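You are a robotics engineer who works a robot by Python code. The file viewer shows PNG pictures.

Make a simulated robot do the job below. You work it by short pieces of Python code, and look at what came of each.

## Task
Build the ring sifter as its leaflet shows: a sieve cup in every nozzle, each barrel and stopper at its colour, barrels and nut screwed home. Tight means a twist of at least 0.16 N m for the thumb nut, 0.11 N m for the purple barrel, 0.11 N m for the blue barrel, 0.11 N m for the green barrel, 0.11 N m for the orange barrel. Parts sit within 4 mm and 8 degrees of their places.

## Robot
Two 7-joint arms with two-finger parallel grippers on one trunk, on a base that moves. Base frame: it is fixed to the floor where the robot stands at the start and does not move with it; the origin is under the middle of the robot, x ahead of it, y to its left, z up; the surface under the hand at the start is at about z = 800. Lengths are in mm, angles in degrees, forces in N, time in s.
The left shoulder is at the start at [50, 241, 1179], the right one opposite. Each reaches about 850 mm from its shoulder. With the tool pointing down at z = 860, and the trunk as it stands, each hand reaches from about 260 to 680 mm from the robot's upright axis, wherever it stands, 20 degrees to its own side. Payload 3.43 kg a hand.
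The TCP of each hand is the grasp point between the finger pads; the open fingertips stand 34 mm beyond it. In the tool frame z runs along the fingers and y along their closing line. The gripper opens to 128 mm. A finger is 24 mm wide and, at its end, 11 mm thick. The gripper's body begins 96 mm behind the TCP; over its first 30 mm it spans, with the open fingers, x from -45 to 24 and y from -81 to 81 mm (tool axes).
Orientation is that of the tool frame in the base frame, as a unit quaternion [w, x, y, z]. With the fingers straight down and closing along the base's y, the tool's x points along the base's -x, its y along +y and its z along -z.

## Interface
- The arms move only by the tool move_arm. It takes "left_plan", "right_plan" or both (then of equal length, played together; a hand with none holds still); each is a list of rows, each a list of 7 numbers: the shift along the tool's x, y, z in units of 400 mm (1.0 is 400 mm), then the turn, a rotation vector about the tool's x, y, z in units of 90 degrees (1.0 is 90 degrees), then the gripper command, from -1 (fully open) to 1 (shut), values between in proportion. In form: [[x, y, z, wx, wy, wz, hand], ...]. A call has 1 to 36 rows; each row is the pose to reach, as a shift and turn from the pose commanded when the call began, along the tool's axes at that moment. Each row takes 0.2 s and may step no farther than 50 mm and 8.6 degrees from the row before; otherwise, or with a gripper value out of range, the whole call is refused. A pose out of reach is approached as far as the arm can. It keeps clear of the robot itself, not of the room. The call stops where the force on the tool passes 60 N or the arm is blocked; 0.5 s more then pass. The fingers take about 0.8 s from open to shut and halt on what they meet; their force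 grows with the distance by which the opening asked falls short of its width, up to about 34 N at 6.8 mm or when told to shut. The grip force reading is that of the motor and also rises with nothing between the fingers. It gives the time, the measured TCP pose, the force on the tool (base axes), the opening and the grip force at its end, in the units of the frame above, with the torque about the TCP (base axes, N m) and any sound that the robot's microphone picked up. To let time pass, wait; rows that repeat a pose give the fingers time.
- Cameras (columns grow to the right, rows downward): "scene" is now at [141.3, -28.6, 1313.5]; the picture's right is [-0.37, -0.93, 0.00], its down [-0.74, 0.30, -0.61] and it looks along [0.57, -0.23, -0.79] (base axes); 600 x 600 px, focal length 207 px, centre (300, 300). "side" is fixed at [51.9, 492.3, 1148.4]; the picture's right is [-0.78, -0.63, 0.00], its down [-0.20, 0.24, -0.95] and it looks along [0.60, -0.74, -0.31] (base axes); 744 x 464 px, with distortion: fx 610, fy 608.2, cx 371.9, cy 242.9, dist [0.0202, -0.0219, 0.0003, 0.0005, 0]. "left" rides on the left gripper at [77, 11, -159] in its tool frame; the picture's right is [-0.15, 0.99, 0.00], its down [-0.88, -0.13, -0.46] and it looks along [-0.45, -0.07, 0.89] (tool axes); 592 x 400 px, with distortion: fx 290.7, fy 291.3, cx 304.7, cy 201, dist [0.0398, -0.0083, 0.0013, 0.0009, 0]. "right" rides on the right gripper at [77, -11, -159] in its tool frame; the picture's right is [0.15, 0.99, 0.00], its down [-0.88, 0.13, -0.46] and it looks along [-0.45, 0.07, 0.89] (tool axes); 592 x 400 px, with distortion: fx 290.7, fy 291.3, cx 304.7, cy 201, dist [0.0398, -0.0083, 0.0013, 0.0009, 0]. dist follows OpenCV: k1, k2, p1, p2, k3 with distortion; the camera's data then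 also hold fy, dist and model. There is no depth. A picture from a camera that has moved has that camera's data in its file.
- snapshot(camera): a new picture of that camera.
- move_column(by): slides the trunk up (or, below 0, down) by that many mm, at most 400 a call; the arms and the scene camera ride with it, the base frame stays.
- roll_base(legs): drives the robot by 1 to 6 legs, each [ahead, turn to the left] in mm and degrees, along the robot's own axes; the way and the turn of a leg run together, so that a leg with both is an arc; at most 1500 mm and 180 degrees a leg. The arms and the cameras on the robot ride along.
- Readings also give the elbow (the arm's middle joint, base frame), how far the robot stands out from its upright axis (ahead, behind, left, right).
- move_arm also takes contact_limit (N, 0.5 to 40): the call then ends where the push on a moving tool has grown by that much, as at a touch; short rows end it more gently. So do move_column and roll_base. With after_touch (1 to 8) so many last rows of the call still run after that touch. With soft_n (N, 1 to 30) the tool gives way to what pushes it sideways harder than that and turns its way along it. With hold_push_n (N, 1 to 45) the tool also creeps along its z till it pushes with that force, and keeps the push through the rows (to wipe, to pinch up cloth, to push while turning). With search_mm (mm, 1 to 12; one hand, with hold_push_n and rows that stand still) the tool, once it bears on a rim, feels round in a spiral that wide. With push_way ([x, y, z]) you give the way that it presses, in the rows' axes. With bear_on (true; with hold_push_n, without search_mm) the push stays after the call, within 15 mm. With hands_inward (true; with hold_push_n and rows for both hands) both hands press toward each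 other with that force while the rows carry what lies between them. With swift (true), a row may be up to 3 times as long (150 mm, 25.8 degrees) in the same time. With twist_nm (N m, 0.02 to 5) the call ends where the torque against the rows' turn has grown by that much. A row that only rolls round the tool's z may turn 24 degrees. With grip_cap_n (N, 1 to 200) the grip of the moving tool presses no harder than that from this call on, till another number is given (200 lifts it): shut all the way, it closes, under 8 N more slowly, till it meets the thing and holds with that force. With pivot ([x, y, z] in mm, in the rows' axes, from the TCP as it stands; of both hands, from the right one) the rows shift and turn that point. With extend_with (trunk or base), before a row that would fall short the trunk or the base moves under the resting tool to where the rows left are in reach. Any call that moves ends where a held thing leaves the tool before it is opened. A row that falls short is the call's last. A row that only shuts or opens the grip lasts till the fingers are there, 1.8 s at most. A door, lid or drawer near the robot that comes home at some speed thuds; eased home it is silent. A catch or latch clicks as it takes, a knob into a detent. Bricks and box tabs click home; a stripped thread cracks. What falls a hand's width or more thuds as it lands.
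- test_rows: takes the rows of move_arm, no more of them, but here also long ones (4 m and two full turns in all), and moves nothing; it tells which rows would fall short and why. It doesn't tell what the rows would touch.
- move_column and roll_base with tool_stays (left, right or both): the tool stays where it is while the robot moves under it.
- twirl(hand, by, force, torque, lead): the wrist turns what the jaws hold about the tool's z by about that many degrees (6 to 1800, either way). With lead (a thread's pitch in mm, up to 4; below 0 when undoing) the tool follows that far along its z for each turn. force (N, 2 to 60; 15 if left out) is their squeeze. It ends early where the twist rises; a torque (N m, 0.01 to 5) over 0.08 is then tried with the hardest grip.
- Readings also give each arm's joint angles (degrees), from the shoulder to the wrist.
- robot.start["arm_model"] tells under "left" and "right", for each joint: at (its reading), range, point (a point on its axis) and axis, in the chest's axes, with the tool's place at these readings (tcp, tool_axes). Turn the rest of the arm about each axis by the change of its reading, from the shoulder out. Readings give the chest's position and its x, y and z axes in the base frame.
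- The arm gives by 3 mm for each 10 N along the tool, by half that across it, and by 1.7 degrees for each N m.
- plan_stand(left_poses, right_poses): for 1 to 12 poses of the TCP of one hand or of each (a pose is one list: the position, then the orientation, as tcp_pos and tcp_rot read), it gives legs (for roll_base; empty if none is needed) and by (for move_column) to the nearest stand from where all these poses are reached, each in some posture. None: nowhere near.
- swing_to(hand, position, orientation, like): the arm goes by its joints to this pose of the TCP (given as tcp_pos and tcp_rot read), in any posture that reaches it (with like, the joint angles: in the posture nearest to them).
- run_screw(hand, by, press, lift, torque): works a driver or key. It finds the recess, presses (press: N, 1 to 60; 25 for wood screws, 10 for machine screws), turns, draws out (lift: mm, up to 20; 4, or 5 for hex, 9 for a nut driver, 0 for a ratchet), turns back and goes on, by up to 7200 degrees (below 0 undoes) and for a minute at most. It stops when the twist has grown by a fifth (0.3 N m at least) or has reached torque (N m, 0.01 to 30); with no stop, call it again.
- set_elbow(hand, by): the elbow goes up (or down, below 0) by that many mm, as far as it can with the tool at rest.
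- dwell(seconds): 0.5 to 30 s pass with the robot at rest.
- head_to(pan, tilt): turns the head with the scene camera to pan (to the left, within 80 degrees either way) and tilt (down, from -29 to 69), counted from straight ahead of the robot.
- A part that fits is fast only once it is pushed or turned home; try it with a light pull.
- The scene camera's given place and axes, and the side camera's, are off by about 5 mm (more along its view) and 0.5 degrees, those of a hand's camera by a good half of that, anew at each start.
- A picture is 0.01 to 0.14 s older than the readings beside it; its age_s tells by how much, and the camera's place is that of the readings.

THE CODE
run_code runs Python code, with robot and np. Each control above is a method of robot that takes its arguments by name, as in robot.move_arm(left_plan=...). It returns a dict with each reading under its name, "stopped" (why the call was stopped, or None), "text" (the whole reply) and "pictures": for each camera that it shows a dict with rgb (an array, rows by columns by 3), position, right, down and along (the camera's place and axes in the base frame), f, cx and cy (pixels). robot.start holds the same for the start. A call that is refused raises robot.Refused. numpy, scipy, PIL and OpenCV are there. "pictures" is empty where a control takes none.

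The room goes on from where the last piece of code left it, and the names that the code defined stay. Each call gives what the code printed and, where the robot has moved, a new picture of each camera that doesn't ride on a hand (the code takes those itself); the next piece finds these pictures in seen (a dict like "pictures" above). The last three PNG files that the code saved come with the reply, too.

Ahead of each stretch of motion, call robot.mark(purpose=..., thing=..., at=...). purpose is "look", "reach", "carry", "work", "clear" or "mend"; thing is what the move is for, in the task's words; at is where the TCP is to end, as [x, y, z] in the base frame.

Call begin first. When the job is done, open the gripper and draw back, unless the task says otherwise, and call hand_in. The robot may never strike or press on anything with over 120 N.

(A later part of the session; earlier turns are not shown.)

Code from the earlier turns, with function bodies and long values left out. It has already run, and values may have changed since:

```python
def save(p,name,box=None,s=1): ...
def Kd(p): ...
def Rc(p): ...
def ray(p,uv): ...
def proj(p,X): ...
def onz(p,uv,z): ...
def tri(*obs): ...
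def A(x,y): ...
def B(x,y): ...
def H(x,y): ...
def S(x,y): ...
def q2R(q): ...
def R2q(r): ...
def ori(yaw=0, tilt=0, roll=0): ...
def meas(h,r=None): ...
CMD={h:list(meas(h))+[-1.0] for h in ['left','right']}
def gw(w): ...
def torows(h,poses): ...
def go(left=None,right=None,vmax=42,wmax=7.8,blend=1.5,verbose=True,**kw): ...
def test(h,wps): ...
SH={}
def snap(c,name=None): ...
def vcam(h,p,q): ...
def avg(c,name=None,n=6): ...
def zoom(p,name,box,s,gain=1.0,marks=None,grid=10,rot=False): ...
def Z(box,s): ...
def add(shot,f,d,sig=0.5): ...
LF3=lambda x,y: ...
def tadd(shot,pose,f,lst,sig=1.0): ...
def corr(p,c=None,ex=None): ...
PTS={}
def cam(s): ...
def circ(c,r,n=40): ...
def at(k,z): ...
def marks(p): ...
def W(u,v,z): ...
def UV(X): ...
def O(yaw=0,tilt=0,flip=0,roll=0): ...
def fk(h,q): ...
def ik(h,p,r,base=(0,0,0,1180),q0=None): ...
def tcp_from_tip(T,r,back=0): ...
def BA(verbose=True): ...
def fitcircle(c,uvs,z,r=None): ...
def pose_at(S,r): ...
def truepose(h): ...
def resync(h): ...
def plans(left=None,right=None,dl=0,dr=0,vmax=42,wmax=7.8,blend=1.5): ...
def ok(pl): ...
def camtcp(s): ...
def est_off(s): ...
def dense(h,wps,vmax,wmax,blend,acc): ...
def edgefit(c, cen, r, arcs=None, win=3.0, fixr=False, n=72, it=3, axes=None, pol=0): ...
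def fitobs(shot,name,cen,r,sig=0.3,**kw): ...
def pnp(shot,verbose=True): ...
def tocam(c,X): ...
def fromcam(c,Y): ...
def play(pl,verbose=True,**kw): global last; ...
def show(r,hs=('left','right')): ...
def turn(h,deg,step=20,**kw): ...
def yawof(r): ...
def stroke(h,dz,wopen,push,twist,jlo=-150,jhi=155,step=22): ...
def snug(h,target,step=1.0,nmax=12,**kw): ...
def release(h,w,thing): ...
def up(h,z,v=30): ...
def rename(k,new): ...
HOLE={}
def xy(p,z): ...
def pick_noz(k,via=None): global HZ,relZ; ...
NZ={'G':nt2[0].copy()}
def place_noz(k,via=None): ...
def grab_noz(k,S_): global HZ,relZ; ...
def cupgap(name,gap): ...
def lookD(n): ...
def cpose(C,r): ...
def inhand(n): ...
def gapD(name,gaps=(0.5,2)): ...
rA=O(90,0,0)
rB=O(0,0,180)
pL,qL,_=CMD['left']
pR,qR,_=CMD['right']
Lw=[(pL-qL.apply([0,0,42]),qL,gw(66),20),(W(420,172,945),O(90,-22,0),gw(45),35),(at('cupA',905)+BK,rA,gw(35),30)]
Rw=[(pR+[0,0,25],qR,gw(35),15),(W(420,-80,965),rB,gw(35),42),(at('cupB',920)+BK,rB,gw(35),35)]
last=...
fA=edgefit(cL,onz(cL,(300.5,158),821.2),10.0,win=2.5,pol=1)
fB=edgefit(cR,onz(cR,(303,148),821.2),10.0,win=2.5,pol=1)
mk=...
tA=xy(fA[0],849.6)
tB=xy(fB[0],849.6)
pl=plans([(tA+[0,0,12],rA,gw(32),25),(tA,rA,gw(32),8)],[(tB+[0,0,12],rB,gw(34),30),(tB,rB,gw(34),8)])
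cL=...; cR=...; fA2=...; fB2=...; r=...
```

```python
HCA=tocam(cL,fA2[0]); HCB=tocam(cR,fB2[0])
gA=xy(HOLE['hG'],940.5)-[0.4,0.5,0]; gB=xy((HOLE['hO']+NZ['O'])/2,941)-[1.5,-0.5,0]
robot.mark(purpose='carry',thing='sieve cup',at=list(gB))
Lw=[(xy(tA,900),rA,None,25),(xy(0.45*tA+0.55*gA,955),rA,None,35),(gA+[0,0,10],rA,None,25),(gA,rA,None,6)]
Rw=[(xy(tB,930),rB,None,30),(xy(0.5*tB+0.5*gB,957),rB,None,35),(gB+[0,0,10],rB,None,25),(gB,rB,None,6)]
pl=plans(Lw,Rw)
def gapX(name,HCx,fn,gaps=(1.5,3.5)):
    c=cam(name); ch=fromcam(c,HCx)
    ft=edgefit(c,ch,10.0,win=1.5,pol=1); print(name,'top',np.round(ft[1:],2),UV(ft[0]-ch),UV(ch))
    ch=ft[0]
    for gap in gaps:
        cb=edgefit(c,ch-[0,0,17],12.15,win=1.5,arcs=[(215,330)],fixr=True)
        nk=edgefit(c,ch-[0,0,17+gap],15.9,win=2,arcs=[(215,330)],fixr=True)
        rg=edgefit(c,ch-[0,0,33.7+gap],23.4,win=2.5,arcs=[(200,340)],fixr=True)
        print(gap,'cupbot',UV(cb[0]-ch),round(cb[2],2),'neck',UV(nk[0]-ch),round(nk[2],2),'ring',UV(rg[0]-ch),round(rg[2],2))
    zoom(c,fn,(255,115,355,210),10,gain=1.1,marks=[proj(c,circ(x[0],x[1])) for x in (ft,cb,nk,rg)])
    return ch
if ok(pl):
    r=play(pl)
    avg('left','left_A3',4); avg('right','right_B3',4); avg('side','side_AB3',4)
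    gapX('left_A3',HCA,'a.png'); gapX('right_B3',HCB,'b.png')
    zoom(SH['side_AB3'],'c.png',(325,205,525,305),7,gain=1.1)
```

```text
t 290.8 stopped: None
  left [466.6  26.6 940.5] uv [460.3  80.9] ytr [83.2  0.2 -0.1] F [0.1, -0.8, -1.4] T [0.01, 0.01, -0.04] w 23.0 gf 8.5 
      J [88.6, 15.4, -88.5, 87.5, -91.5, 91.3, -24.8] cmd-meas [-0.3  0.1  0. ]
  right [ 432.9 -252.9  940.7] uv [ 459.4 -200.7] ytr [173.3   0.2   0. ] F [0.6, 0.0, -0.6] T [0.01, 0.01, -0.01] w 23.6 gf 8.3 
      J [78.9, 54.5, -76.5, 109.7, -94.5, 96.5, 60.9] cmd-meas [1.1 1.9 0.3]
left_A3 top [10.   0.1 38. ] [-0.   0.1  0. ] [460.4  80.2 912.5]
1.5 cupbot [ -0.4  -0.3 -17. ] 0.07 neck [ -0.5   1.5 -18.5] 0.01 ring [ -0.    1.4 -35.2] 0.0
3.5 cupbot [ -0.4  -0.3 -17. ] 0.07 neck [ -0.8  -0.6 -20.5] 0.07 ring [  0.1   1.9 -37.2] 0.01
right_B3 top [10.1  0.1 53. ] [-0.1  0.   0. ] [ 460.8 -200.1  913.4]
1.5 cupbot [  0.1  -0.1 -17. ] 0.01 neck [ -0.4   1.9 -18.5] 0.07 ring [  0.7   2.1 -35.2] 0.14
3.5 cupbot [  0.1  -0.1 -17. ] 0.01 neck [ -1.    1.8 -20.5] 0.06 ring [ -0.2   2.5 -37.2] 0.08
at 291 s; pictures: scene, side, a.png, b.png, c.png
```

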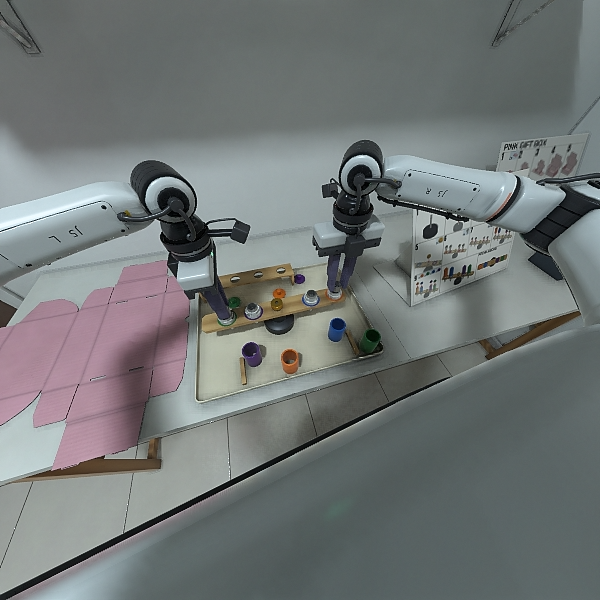

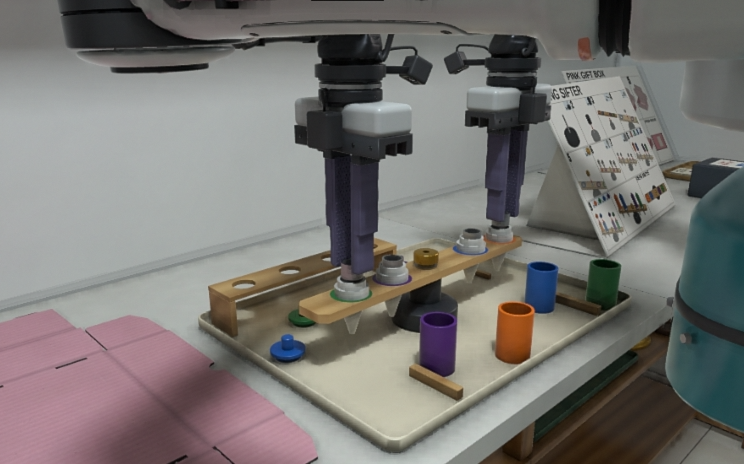

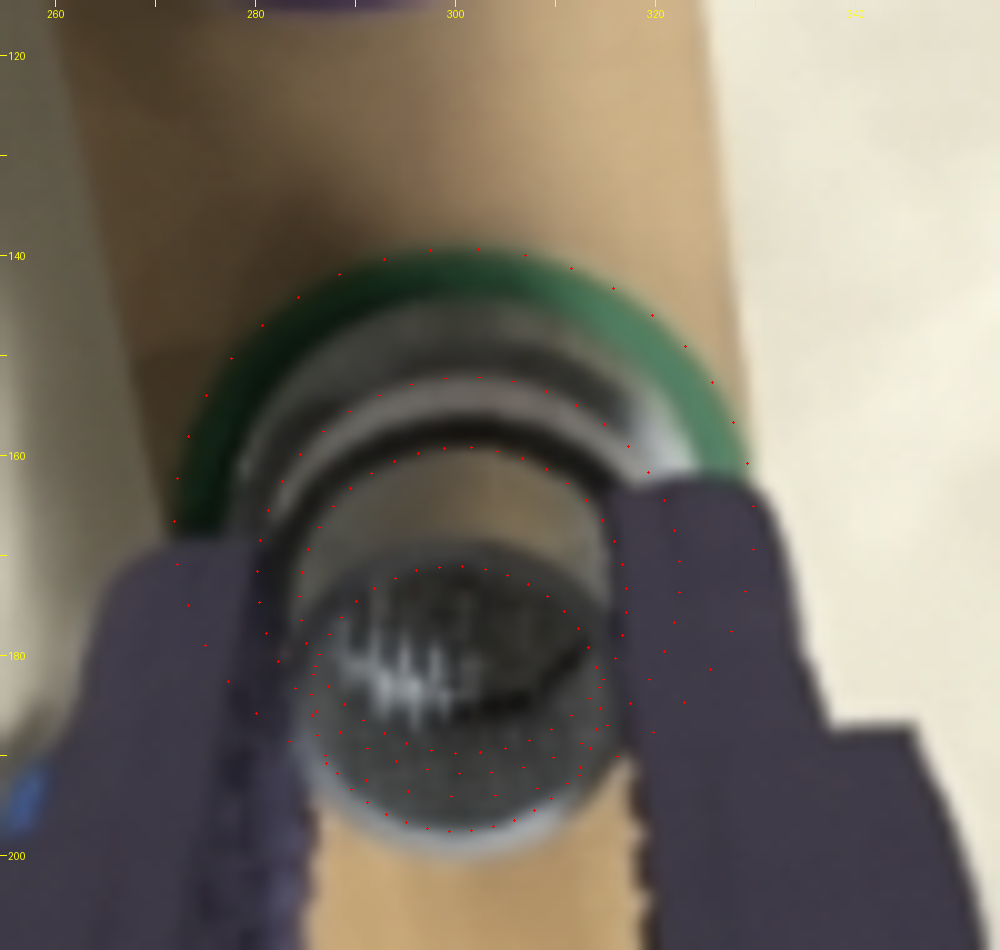

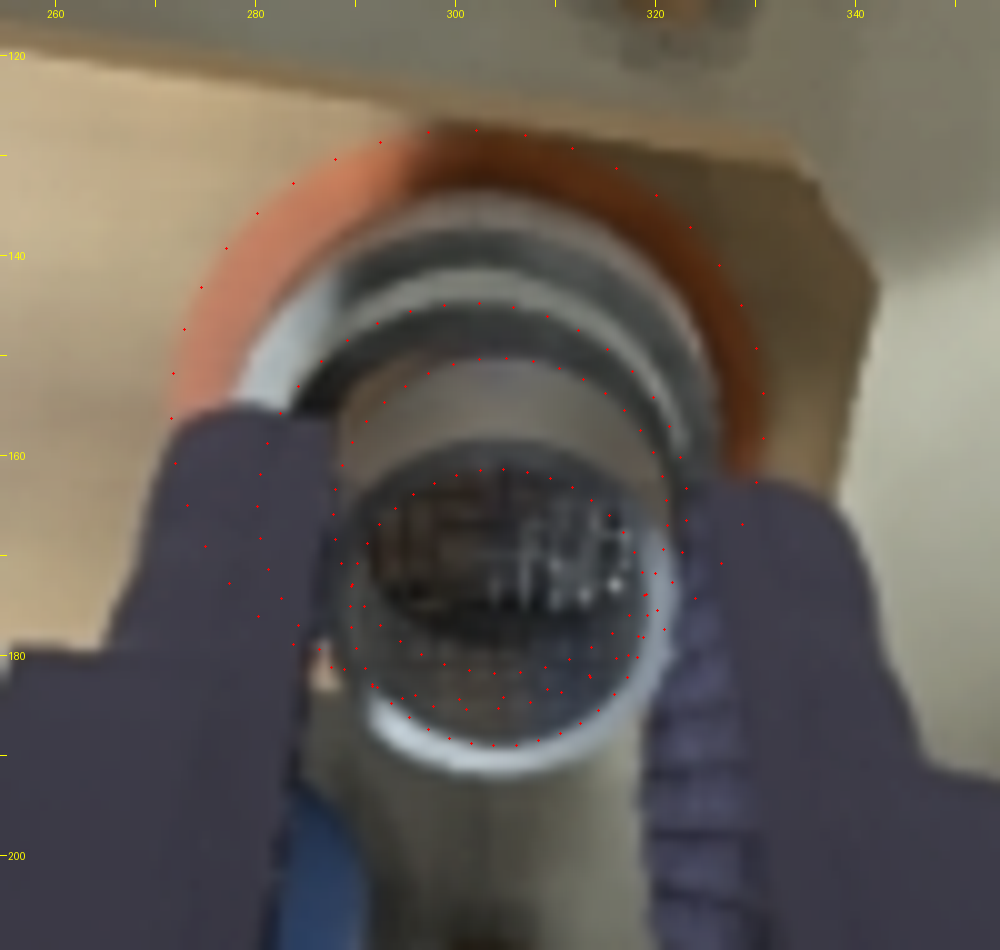

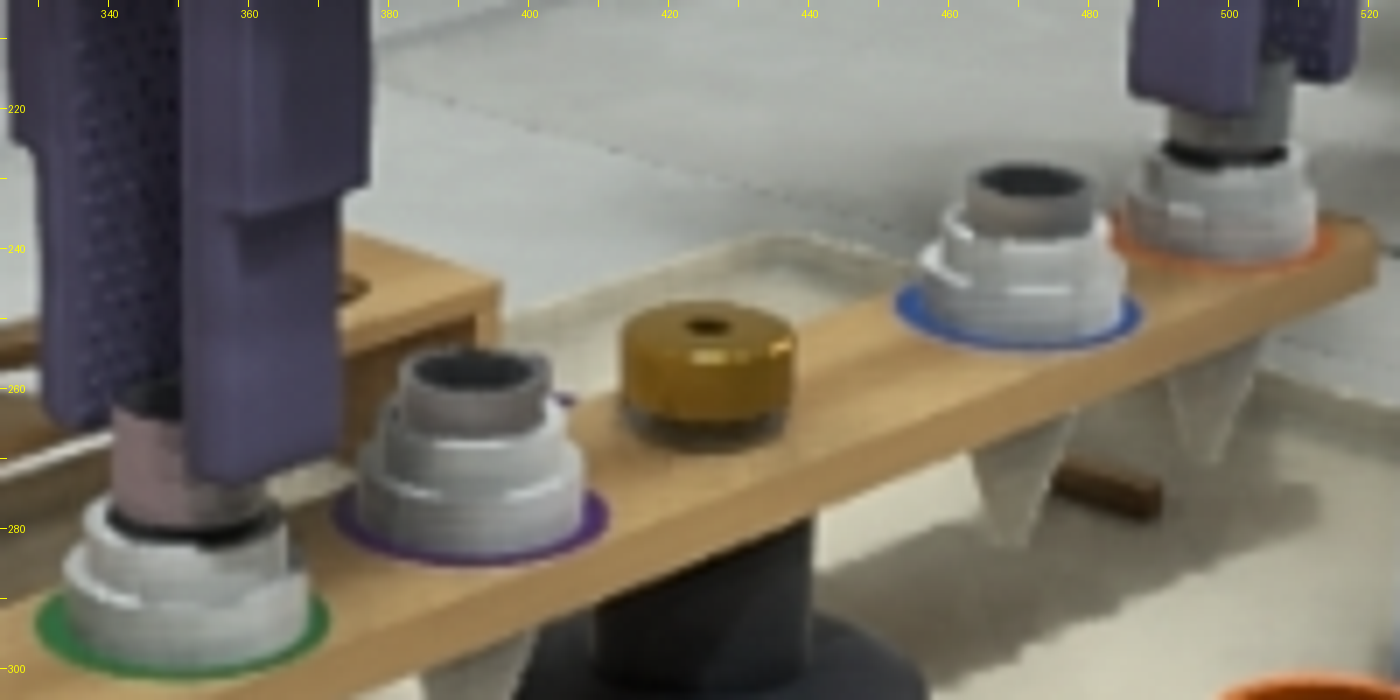

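```python
pa=CMD['left'][0]+W(-0.3,1.8,-1.2); pb=CMD['right'][0]+W(-0.8,1.9,-1.5)
r=play({'left':[(pa,rA,1.0)],'right':[(pb,rB,1.0)]})
avg('left','left_A4',4); avg('right','right_B4',4); avg('side','side_AB4',4)
gapX('left_A4',HCA,'a.png',(0.5,2)); gapX('right_B4',HCB,'b.png',(0.5,2))
zoom(SH['side_AB4'],'c.png',(325,205,525,305),7,gain=1.1)
```

```text
t 291.4 stopped: None
  left [466.2  29.4 937.3] uv [459.6  83.6] ytr [83.2  0.1 -0.1] F [-0.2, -0.2, -0.2] T [0.0, 0.02, -0.04] w 23.0 gf 8.7 
      J [88.4, 15.9, -88.6, 87.9, -91.7, 91.1, -24.8] cmd-meas [-0.  -0.9  2. ]
  right [ 432.9 -248.7  938.4] uv [ 459.  -196.5] ytr [173.1  -0.    0.2] F [-0.7, -0.5, -0.3] T [-0.02, -0.02, -0.02] w 23.6 gf 8.9 
      J [78.8, 54.2, -76.6, 109.9, -94.7, 96.4, 61.4] cmd-meas [ 0.5 -0.3  1.1]
left_A4 top [10.   0.1 39. ] [-0.   0.1  0. ] [459.9  84.3 911.3]
0.5 cupbot [ -2.1   0.4 -17. ] 0.12 neck [  0.1  -0.7 -17.5] 0.07 ring [  0.6  -0.9 -34.2] 0.04
2 cupbot [ -2.1   0.4 -17. ] 0.12 neck [  0.2  -0.2 -19. ] 0.07 ring [  0.6  -0.5 -35.7] 0.04
right_B4 top [10.1  0.1 53. ] [-0. -0.  0.] [ 460.6 -199.1  911.1]
0.5 cupbot [  0.1   0.7 -17. ] 0.09 neck [  0.2  -0.6 -17.5] 0.13 ring [  0.6   0.1 -34.2] 0.07
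2 cupbot [  0.1   0.7 -17. ] 0.09 neck [ -0.3  -0.7 -19. ] 0.12 ring [  0.4   0.1 -35.7] 0.07
at 291 s; pictures: scene, side, a.png, b.png, c.png
```

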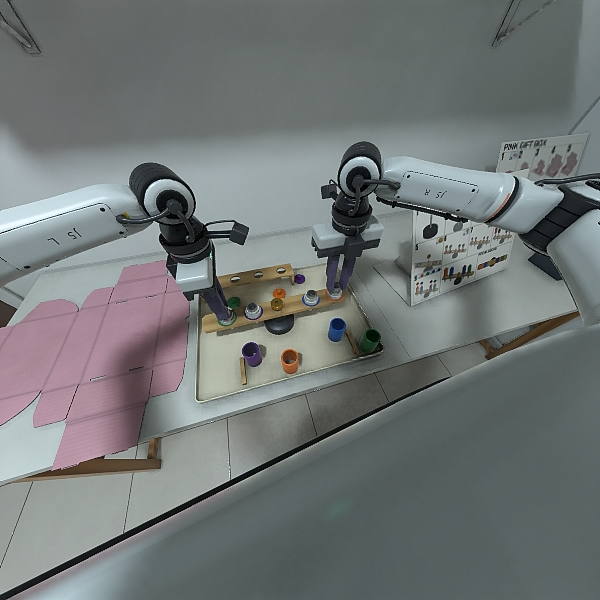

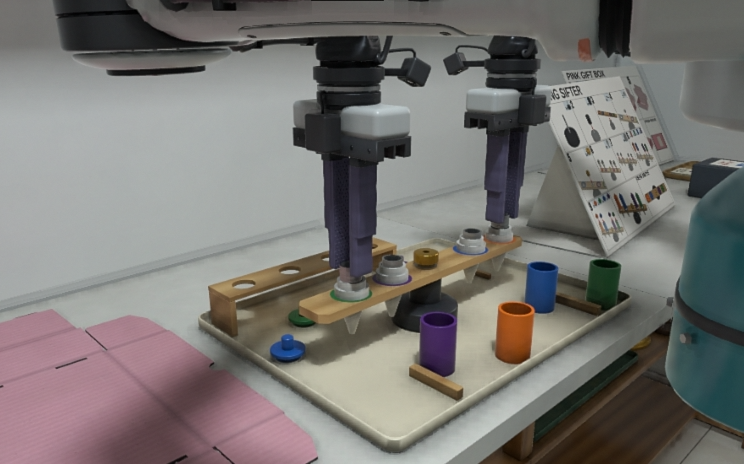

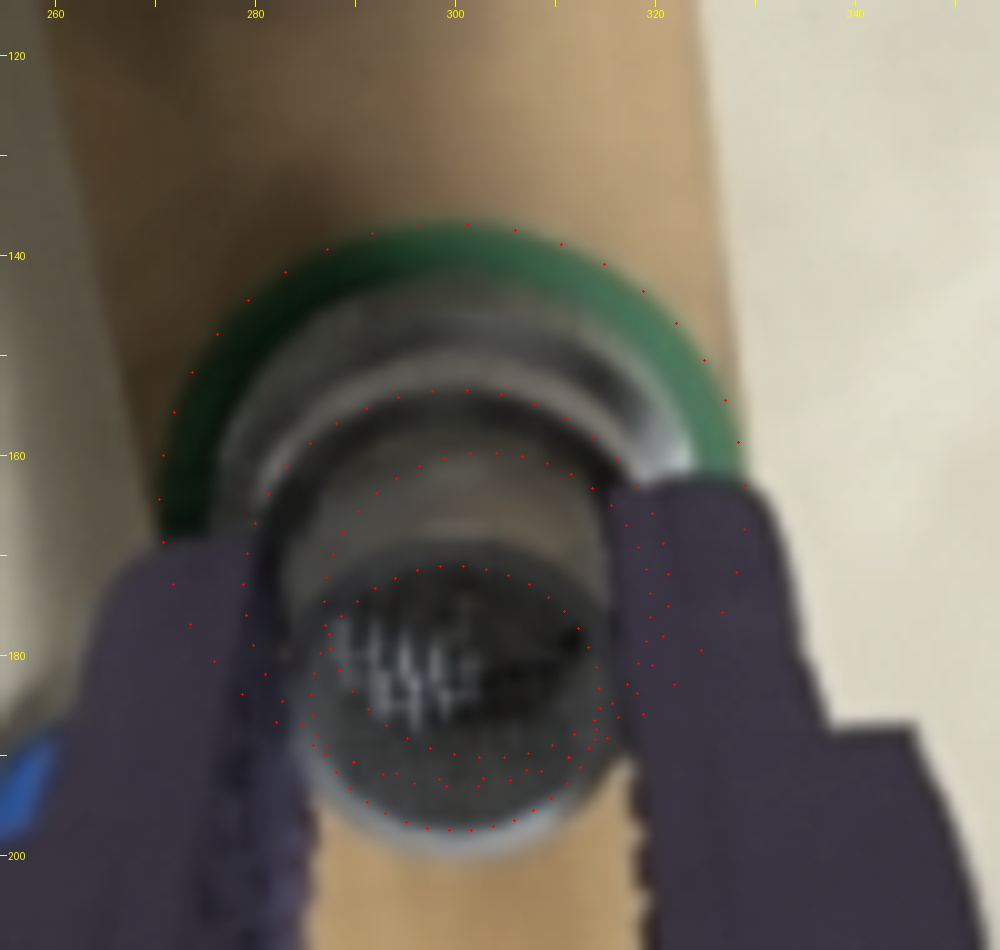

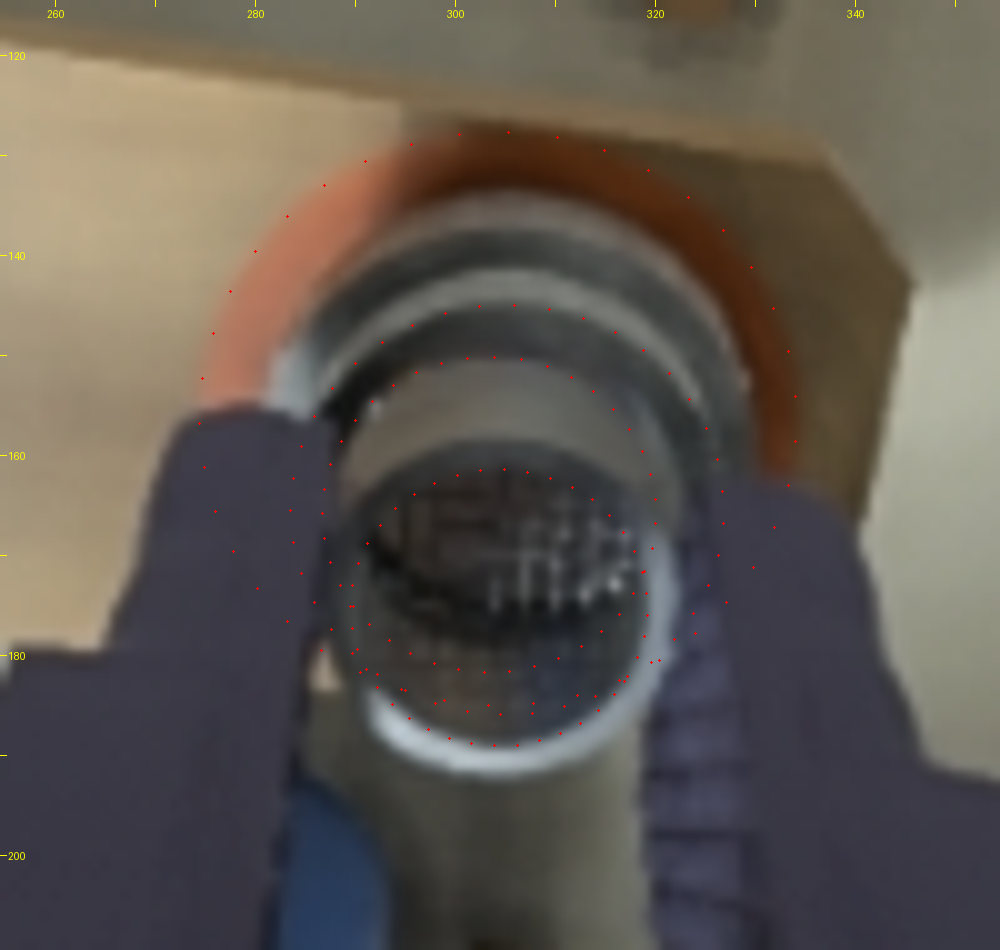

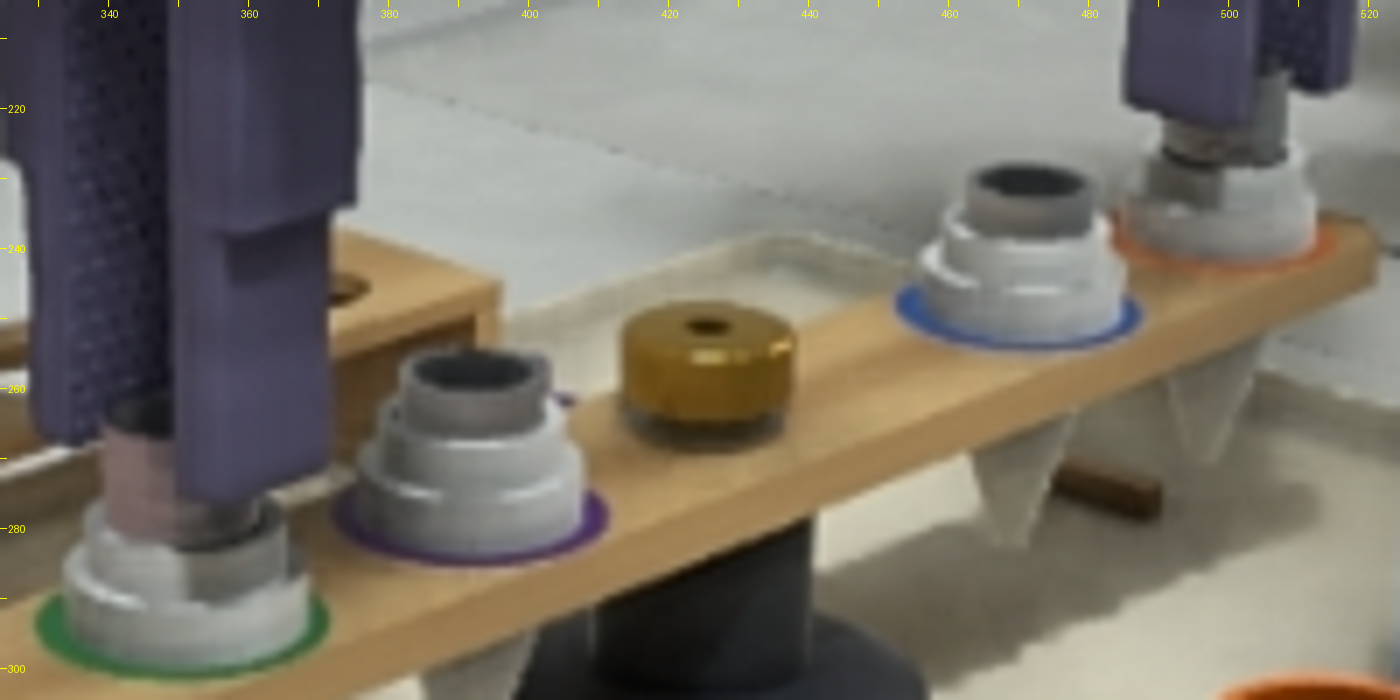

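```python
pa=CMD['left'][0]+W(0.3,-0.5,0); pb=CMD['right'][0]+W(0,-0.45,0)
ds=(0.6,1.6,2.8,4.5,6.5,8.5,10,11,12)
r=play({'left':[(pa-[0,0,d*0.95],rA,1.0) for d in ds],'right':[(pb-[0,0,d],rB,1.0) for d in ds]},contact_limit=2)
avg('left','left_A5',4); avg('right','right_B5',4); avg('side','side_AB5',4)
zoom(cam('left_A5'),'a.png',(255,115,355,210),7,gain=1.3); zoom(cam('right_B5'),'b.png',(255,115,355,210),7,gain=1.3)
zoom(SH['side_AB5'],'c.png',(325,205,525,305),7,gain=1.1)
```

```text
t 293.9 stopped: stopped in row 9 (left hand): the force on the tool changed by as much as was asked; the commanded pose now lies on the row's line, as far along as the tool got
  left [466.3  28.7 928.7] uv [459.8  82.9] ytr [83.2  0.2 -0.1] F [-1.0, -0.4, 0.4] T [0.01, 0.03, -0.02] w 23.0 gf 8.1 
      J [87.6, 15.7, -89.2, 87.6, -92.4, 90.3, -24.9] cmd-meas [ 0.1 -0.7  0. ]
  right [ 431.7 -250.4  927.6] uv [ 458.  -198.3] ytr [173.2   0.2   0.1] F [0.0, -0.2, 0.3] T [-0.01, 0.03, 0.03] w 23.1 gf 9.5 
      J [77.6, 54.4, -77.1, 109.9, -95.8, 95.2, 61.2] cmd-meas [1.7 0.9 0. ]
at 294 s; pictures: scene, side, a.png, b.png, c.png
```

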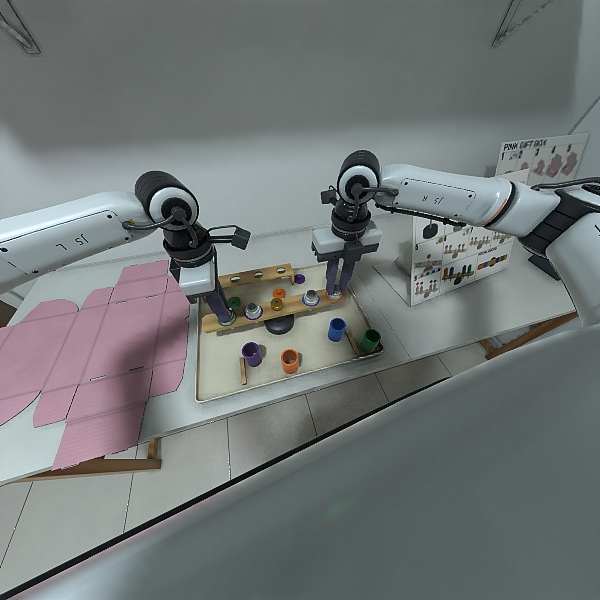

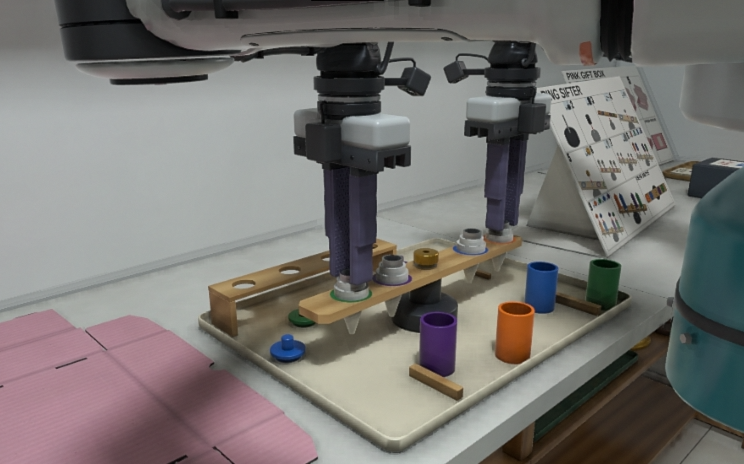

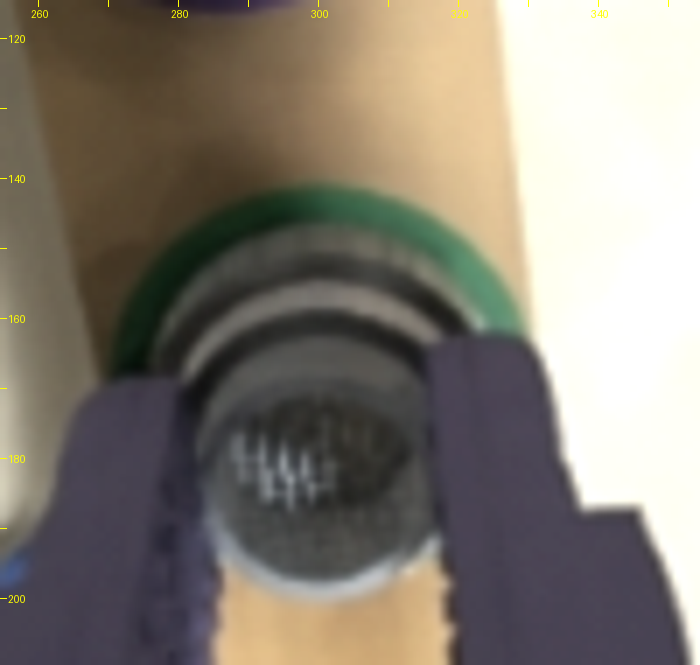

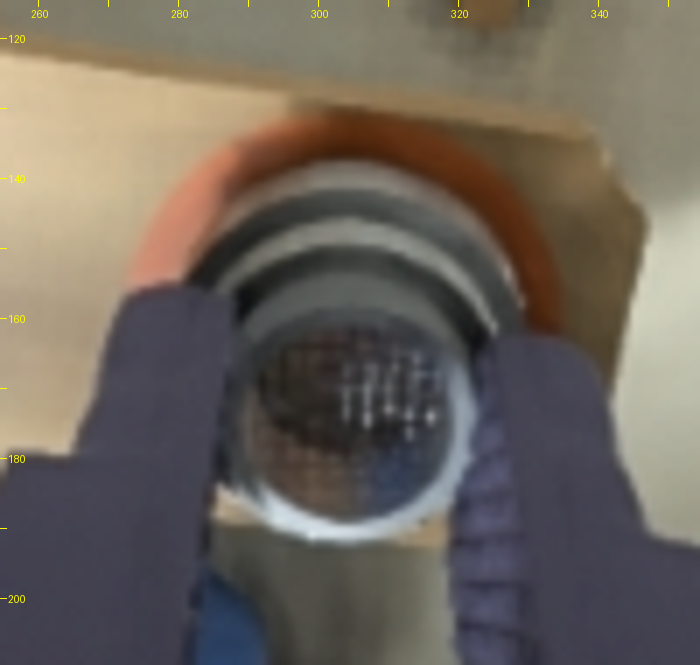

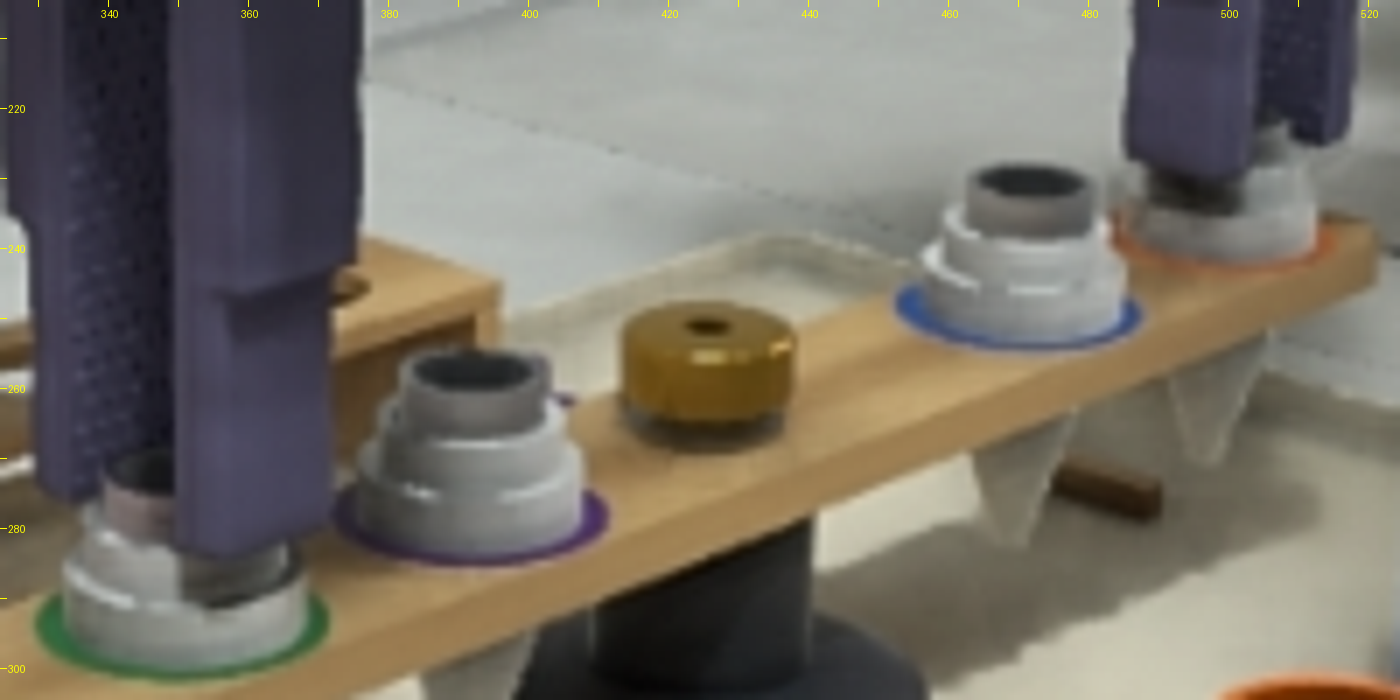

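```python
PTS['blue']=W(377.7,-178.0,861.7); PTS['green']=W(326.4,-246.6,861.5); PTS['orange']=W(327.8,-42.0,861.5)
rH2=O(90.4,-60,0); TH2=W(461,110,868)
pL,qL,_=CMD['left']; pR,qR,_=CMD['right']
Lw=[(pL+[0,0,18],qL,gw(40),12),(tcp_from_tip(W(461,135,915),O(90.4,-30,0)),O(90.4,-30,0),gw(66),30),(tcp_from_tip(TH2,rH2,40),rH2,gw(66),25),(tcp_from_tip(TH2,rH2),rH2,gw(66),12)]
rP=O(90,0,180)
Rw=[(pR+[0,0,20],qR,gw(40),12),(at('blue',945),O(70,0,180),gw(54),30),(at('blue',905),rP,gw(54),20),(at('blue',865),rP,gw(54),15)]
sv={h:list(v) for h,v in CMD.items()}
CMD['left'][2]=gw(36); CMD['right'][2]=gw(36)
pl=plans(Lw,Rw); print({h:len(v) for h,v in pl.items()},ok(pl))
for h in sv: CMD[h]=sv[h]
for a,b in zip(pl['left'],pl['right']): print(UV(a[0]+a[1].apply([0,0,34])),round((1-a[2])*64),UV(b[0]+b[1].apply([0,0,34])),round(yawof(b[1])))
```

```text
{'left': 18, 'right': 18} True
[460.   82.2 898.3] 36 [ 459.5 -197.2  897.4] 173
[460.   82.8 907.6] 40 [ 459.3 -197.1  907.5] 173
[460.1  90.  912.3] 40 [ 454.8 -196.1  913.2] 177
[460.4 102.5 912.5] 66 [ 446.3 -194.1  913.2] -175
[460.6 115.4 913.1] 66 [ 437.5 -192.   912.9] -168
[460.9 127.9 914. ] 66 [ 428.8 -190.   912.6] -160
[461.  135.5 911.2] 66 [ 419.8 -187.9  912.3] -153
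[460.9 137.8 904.4] 66 [ 411.1 -185.8  912.1] -145
[460.9 140.1 897.9] 66 [ 402.3 -183.8  911.8] -138
[460.8 142.6 891.8] 66 [ 393.6 -181.7  911.5] -130
[460.8 140.3 885.9] 66 [ 384.8 -179.7  911.2] -123
[460.9 131.3 880.3] 66 [ 378.6 -178.2  906.3] -115
[460.9 121.5 874.6] 66 [ 377.7 -178.   892.9] -108
[461.  113.  869.8] 66 [ 377.7 -178.   878. ] -100
[461. 110. 868.] 66 [ 377.7 -178.   863.3] -97
[461. 110. 868.] 66 [ 377.7 -178.   848.6] -97
[461. 110. 868.] 66 [ 377.7 -178.   835.6] -97
[461. 110. 868.] 66 [ 377.7 -178.   831. ] -97
at 294 s; pictures: scene, side
```

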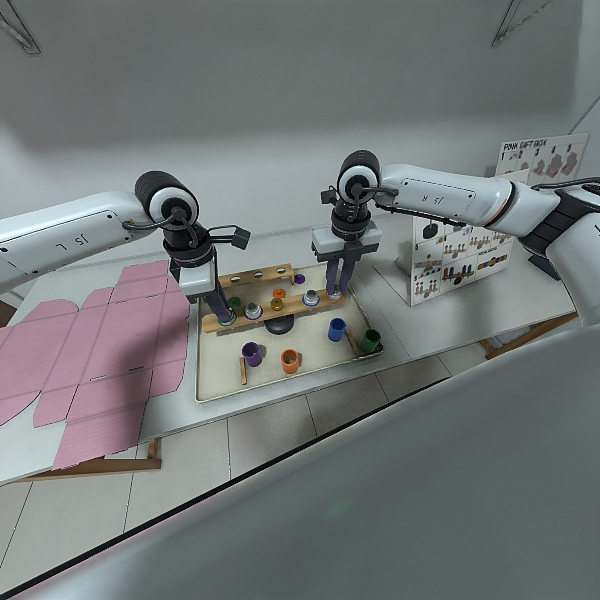

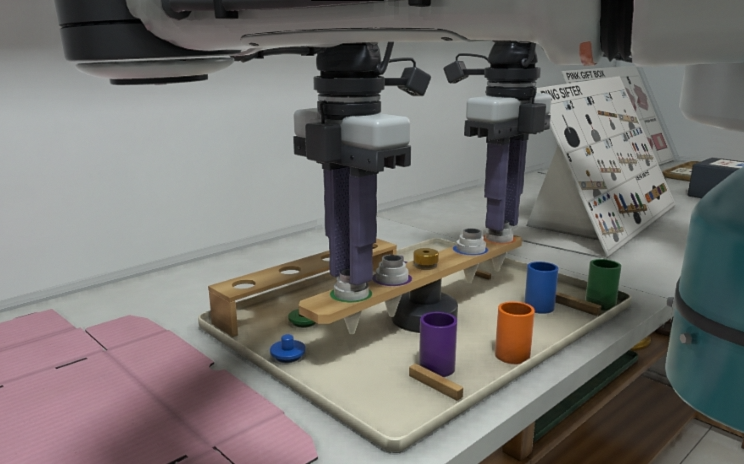

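```python
robot.mark(purpose='clear',thing='sieve cup',at=list(pR+[0,0,20]))
play({'left':[(pL,qL,gw(36))],'right':[(pR,qR,gw(36))]},verbose=False)
robot.mark(purpose='reach',thing='blue barrel',at=list(at('blue',865)))
r=play(plans(Lw,Rw))
avg('left','left_H',4); avg('right','right_bl1',4); avg('side','side_bl1',4)
c=cam('right_bl1'); fo=edgefit(c,PTS['blue'],16.27,win=3); print(fo[1:],UV(fo[0]),'rel tcp',UV(fo[0]-camtcp('right_bl1')),'px',proj(c,fo[0]))
zoom(c,'a.png',(220,110,390,280),6,gain=1.2,marks=[proj(c,circ(fo[0],fo[1]))])
zoom(cam('left_H'),'b.png',(170,60,430,300),4,gain=1.1)
zoom(SH['side_bl1'],'c.png',(260,190,560,340),4.5,gain=1.1)
```

```text
t 298.6 stopped: None
  left [474.7  85.  883.5] uv [461.5 139.8] ytr [ 83.8 -59.7   0.1] F [0.5, 0.2, 0.7] T [0.02, -0.01, -0.01] w 65.8 gf 0.1 
      J [52.5, 44.0, -65.0, 83.8, -57.1, 62.3, -79.5] cmd-meas [-0.8 -0.3  1.5]
  right [ 353.5 -221.6  866.7] uv [ 376.9 -178.8] ytr [-96.6   0.2  -0.2] F [0.0, -0.3, 0.4] T [0.04, -0.02, -0.01] w 54.2 gf 0.0 
      J [70.1, 57.3, -83.1, 125.8, -104.3, 88.3, -15.3] cmd-meas [ 0.9  0.7 -1.7]
(np.float64(16.142114594940615), 0.0032110027115743096, 72) [ 377.4 -179.   861.7] rel tcp [ 1.4 -0.3 -4.9] px [[305.7 193.5]]
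at 299 s; pictures: scene, side, a.png, b.png, c.png
```

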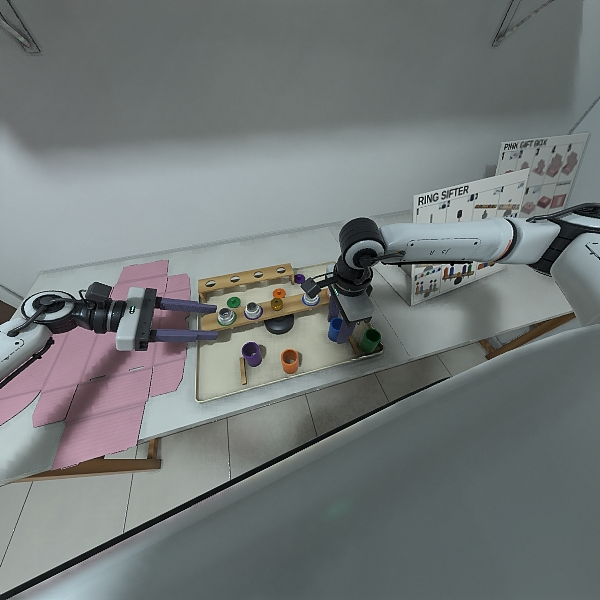

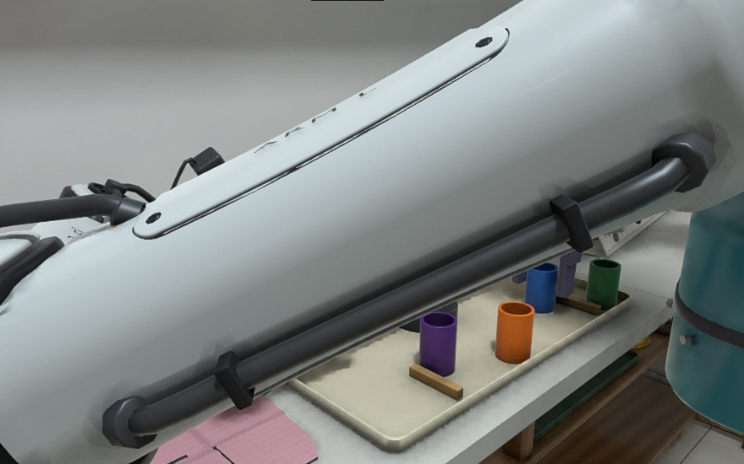

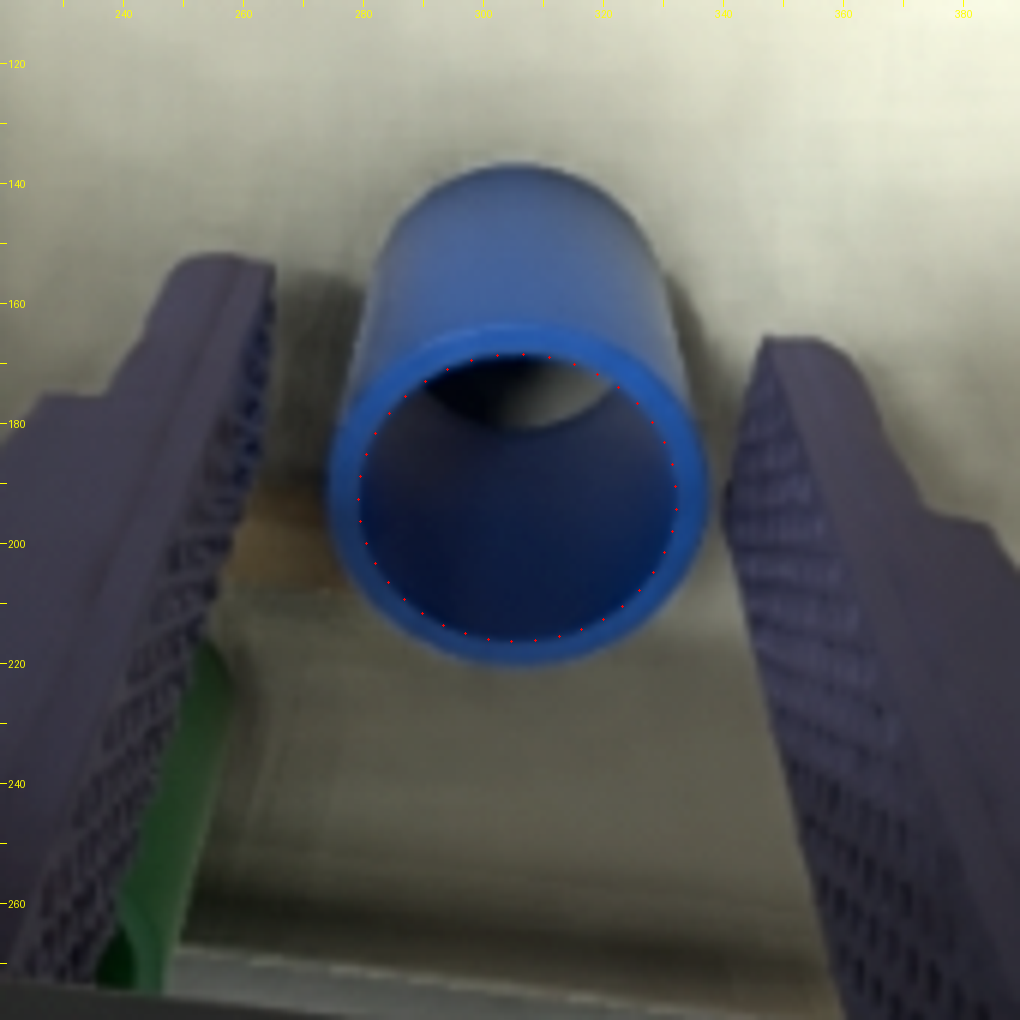

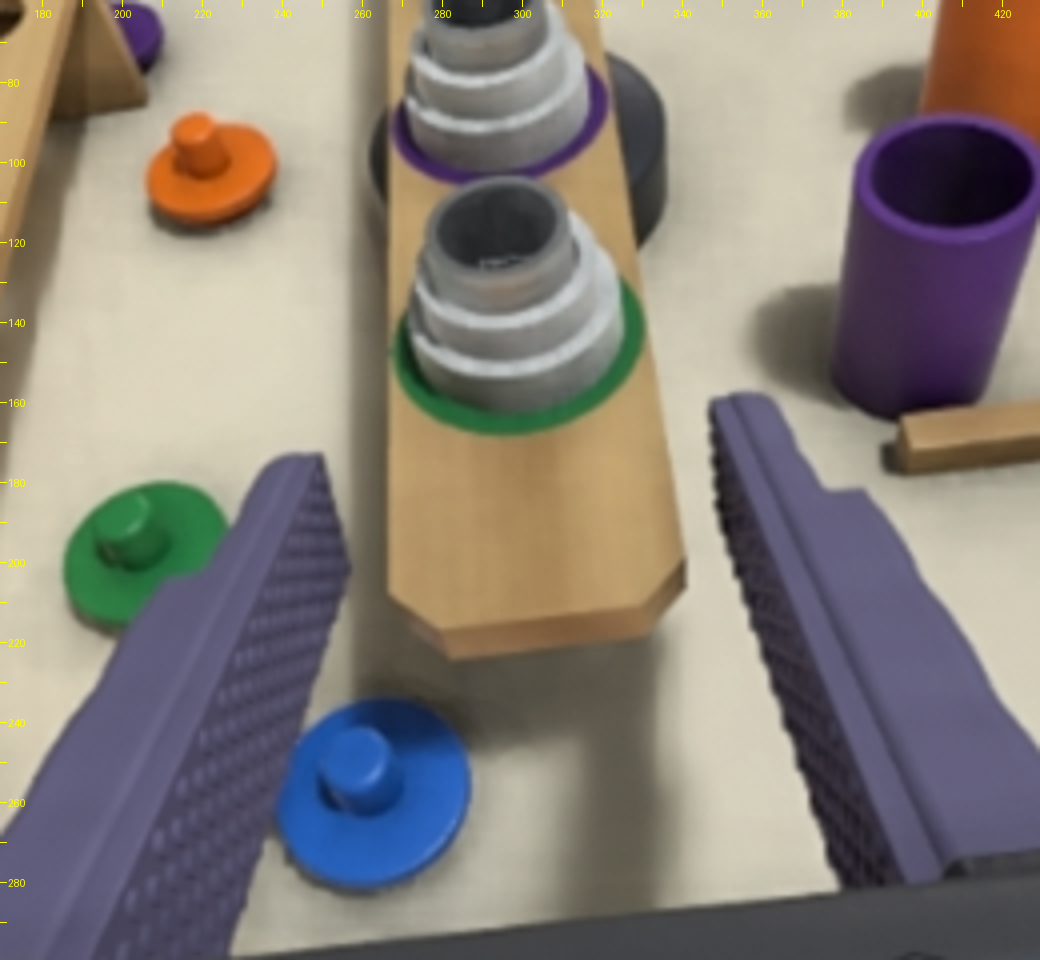

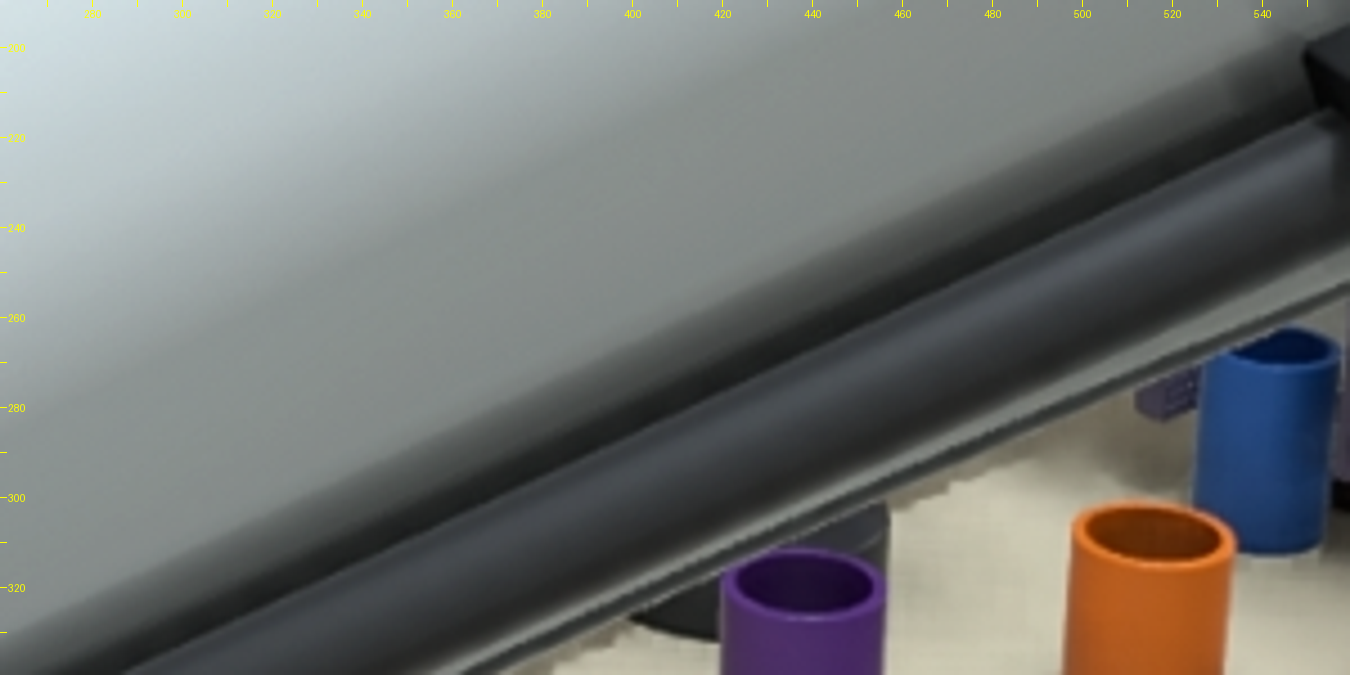

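```python
cL=cam('left_H'); q=SH['left_H']['tcp'][1]; pT=camtcp('left_H')
print('tip',UV(pT+q.apply([0,0,34])), [ (k,last[k]) for k in last if 'elbow' in k])
for uv in [(266.5,207),(266.8,180),(340.6,198),(334.5,165),(279.5,216.3),(329.5,210.5)]: print(uv,UV(onz(cL,uv,875.4)))
g=edgefit(cL,xy(HOLE['hG'],875.6),23.4,win=3,arcs=[(0,180)],fixr=True); print(UV(g[0]),g[2])
zoom(cL,'b.png',(250,90,360,235),8,gain=1.1,marks=[proj(cL,circ(g[0],23.4))]+[np.array([x]) for x in [(266.5,207),(266.8,180),(340.6,198),(334.5,165)]])
```

```text
tip [461.8 110.2 867.4] [('left_elbow', [242.3, 442.7, 1039.8]), ('right_elbow', [224.7, -492.4, 1117.7])]
(266.5, 207) [484.9 133.5 875.4]
(266.8, 180) [484.9 111.6 875.4]
(340.6, 198) [436.8 133.4 875.4]
(334.5, 165) [437.4 106.1 875.4]
(279.5, 216.3) [476.5 141.6 875.4]
(329.5, 210.5) [444.8 141.6 875.4]
[460.9  81.6 875.6] 0.07364598431364512
at 299 s; pictures: b.png
```

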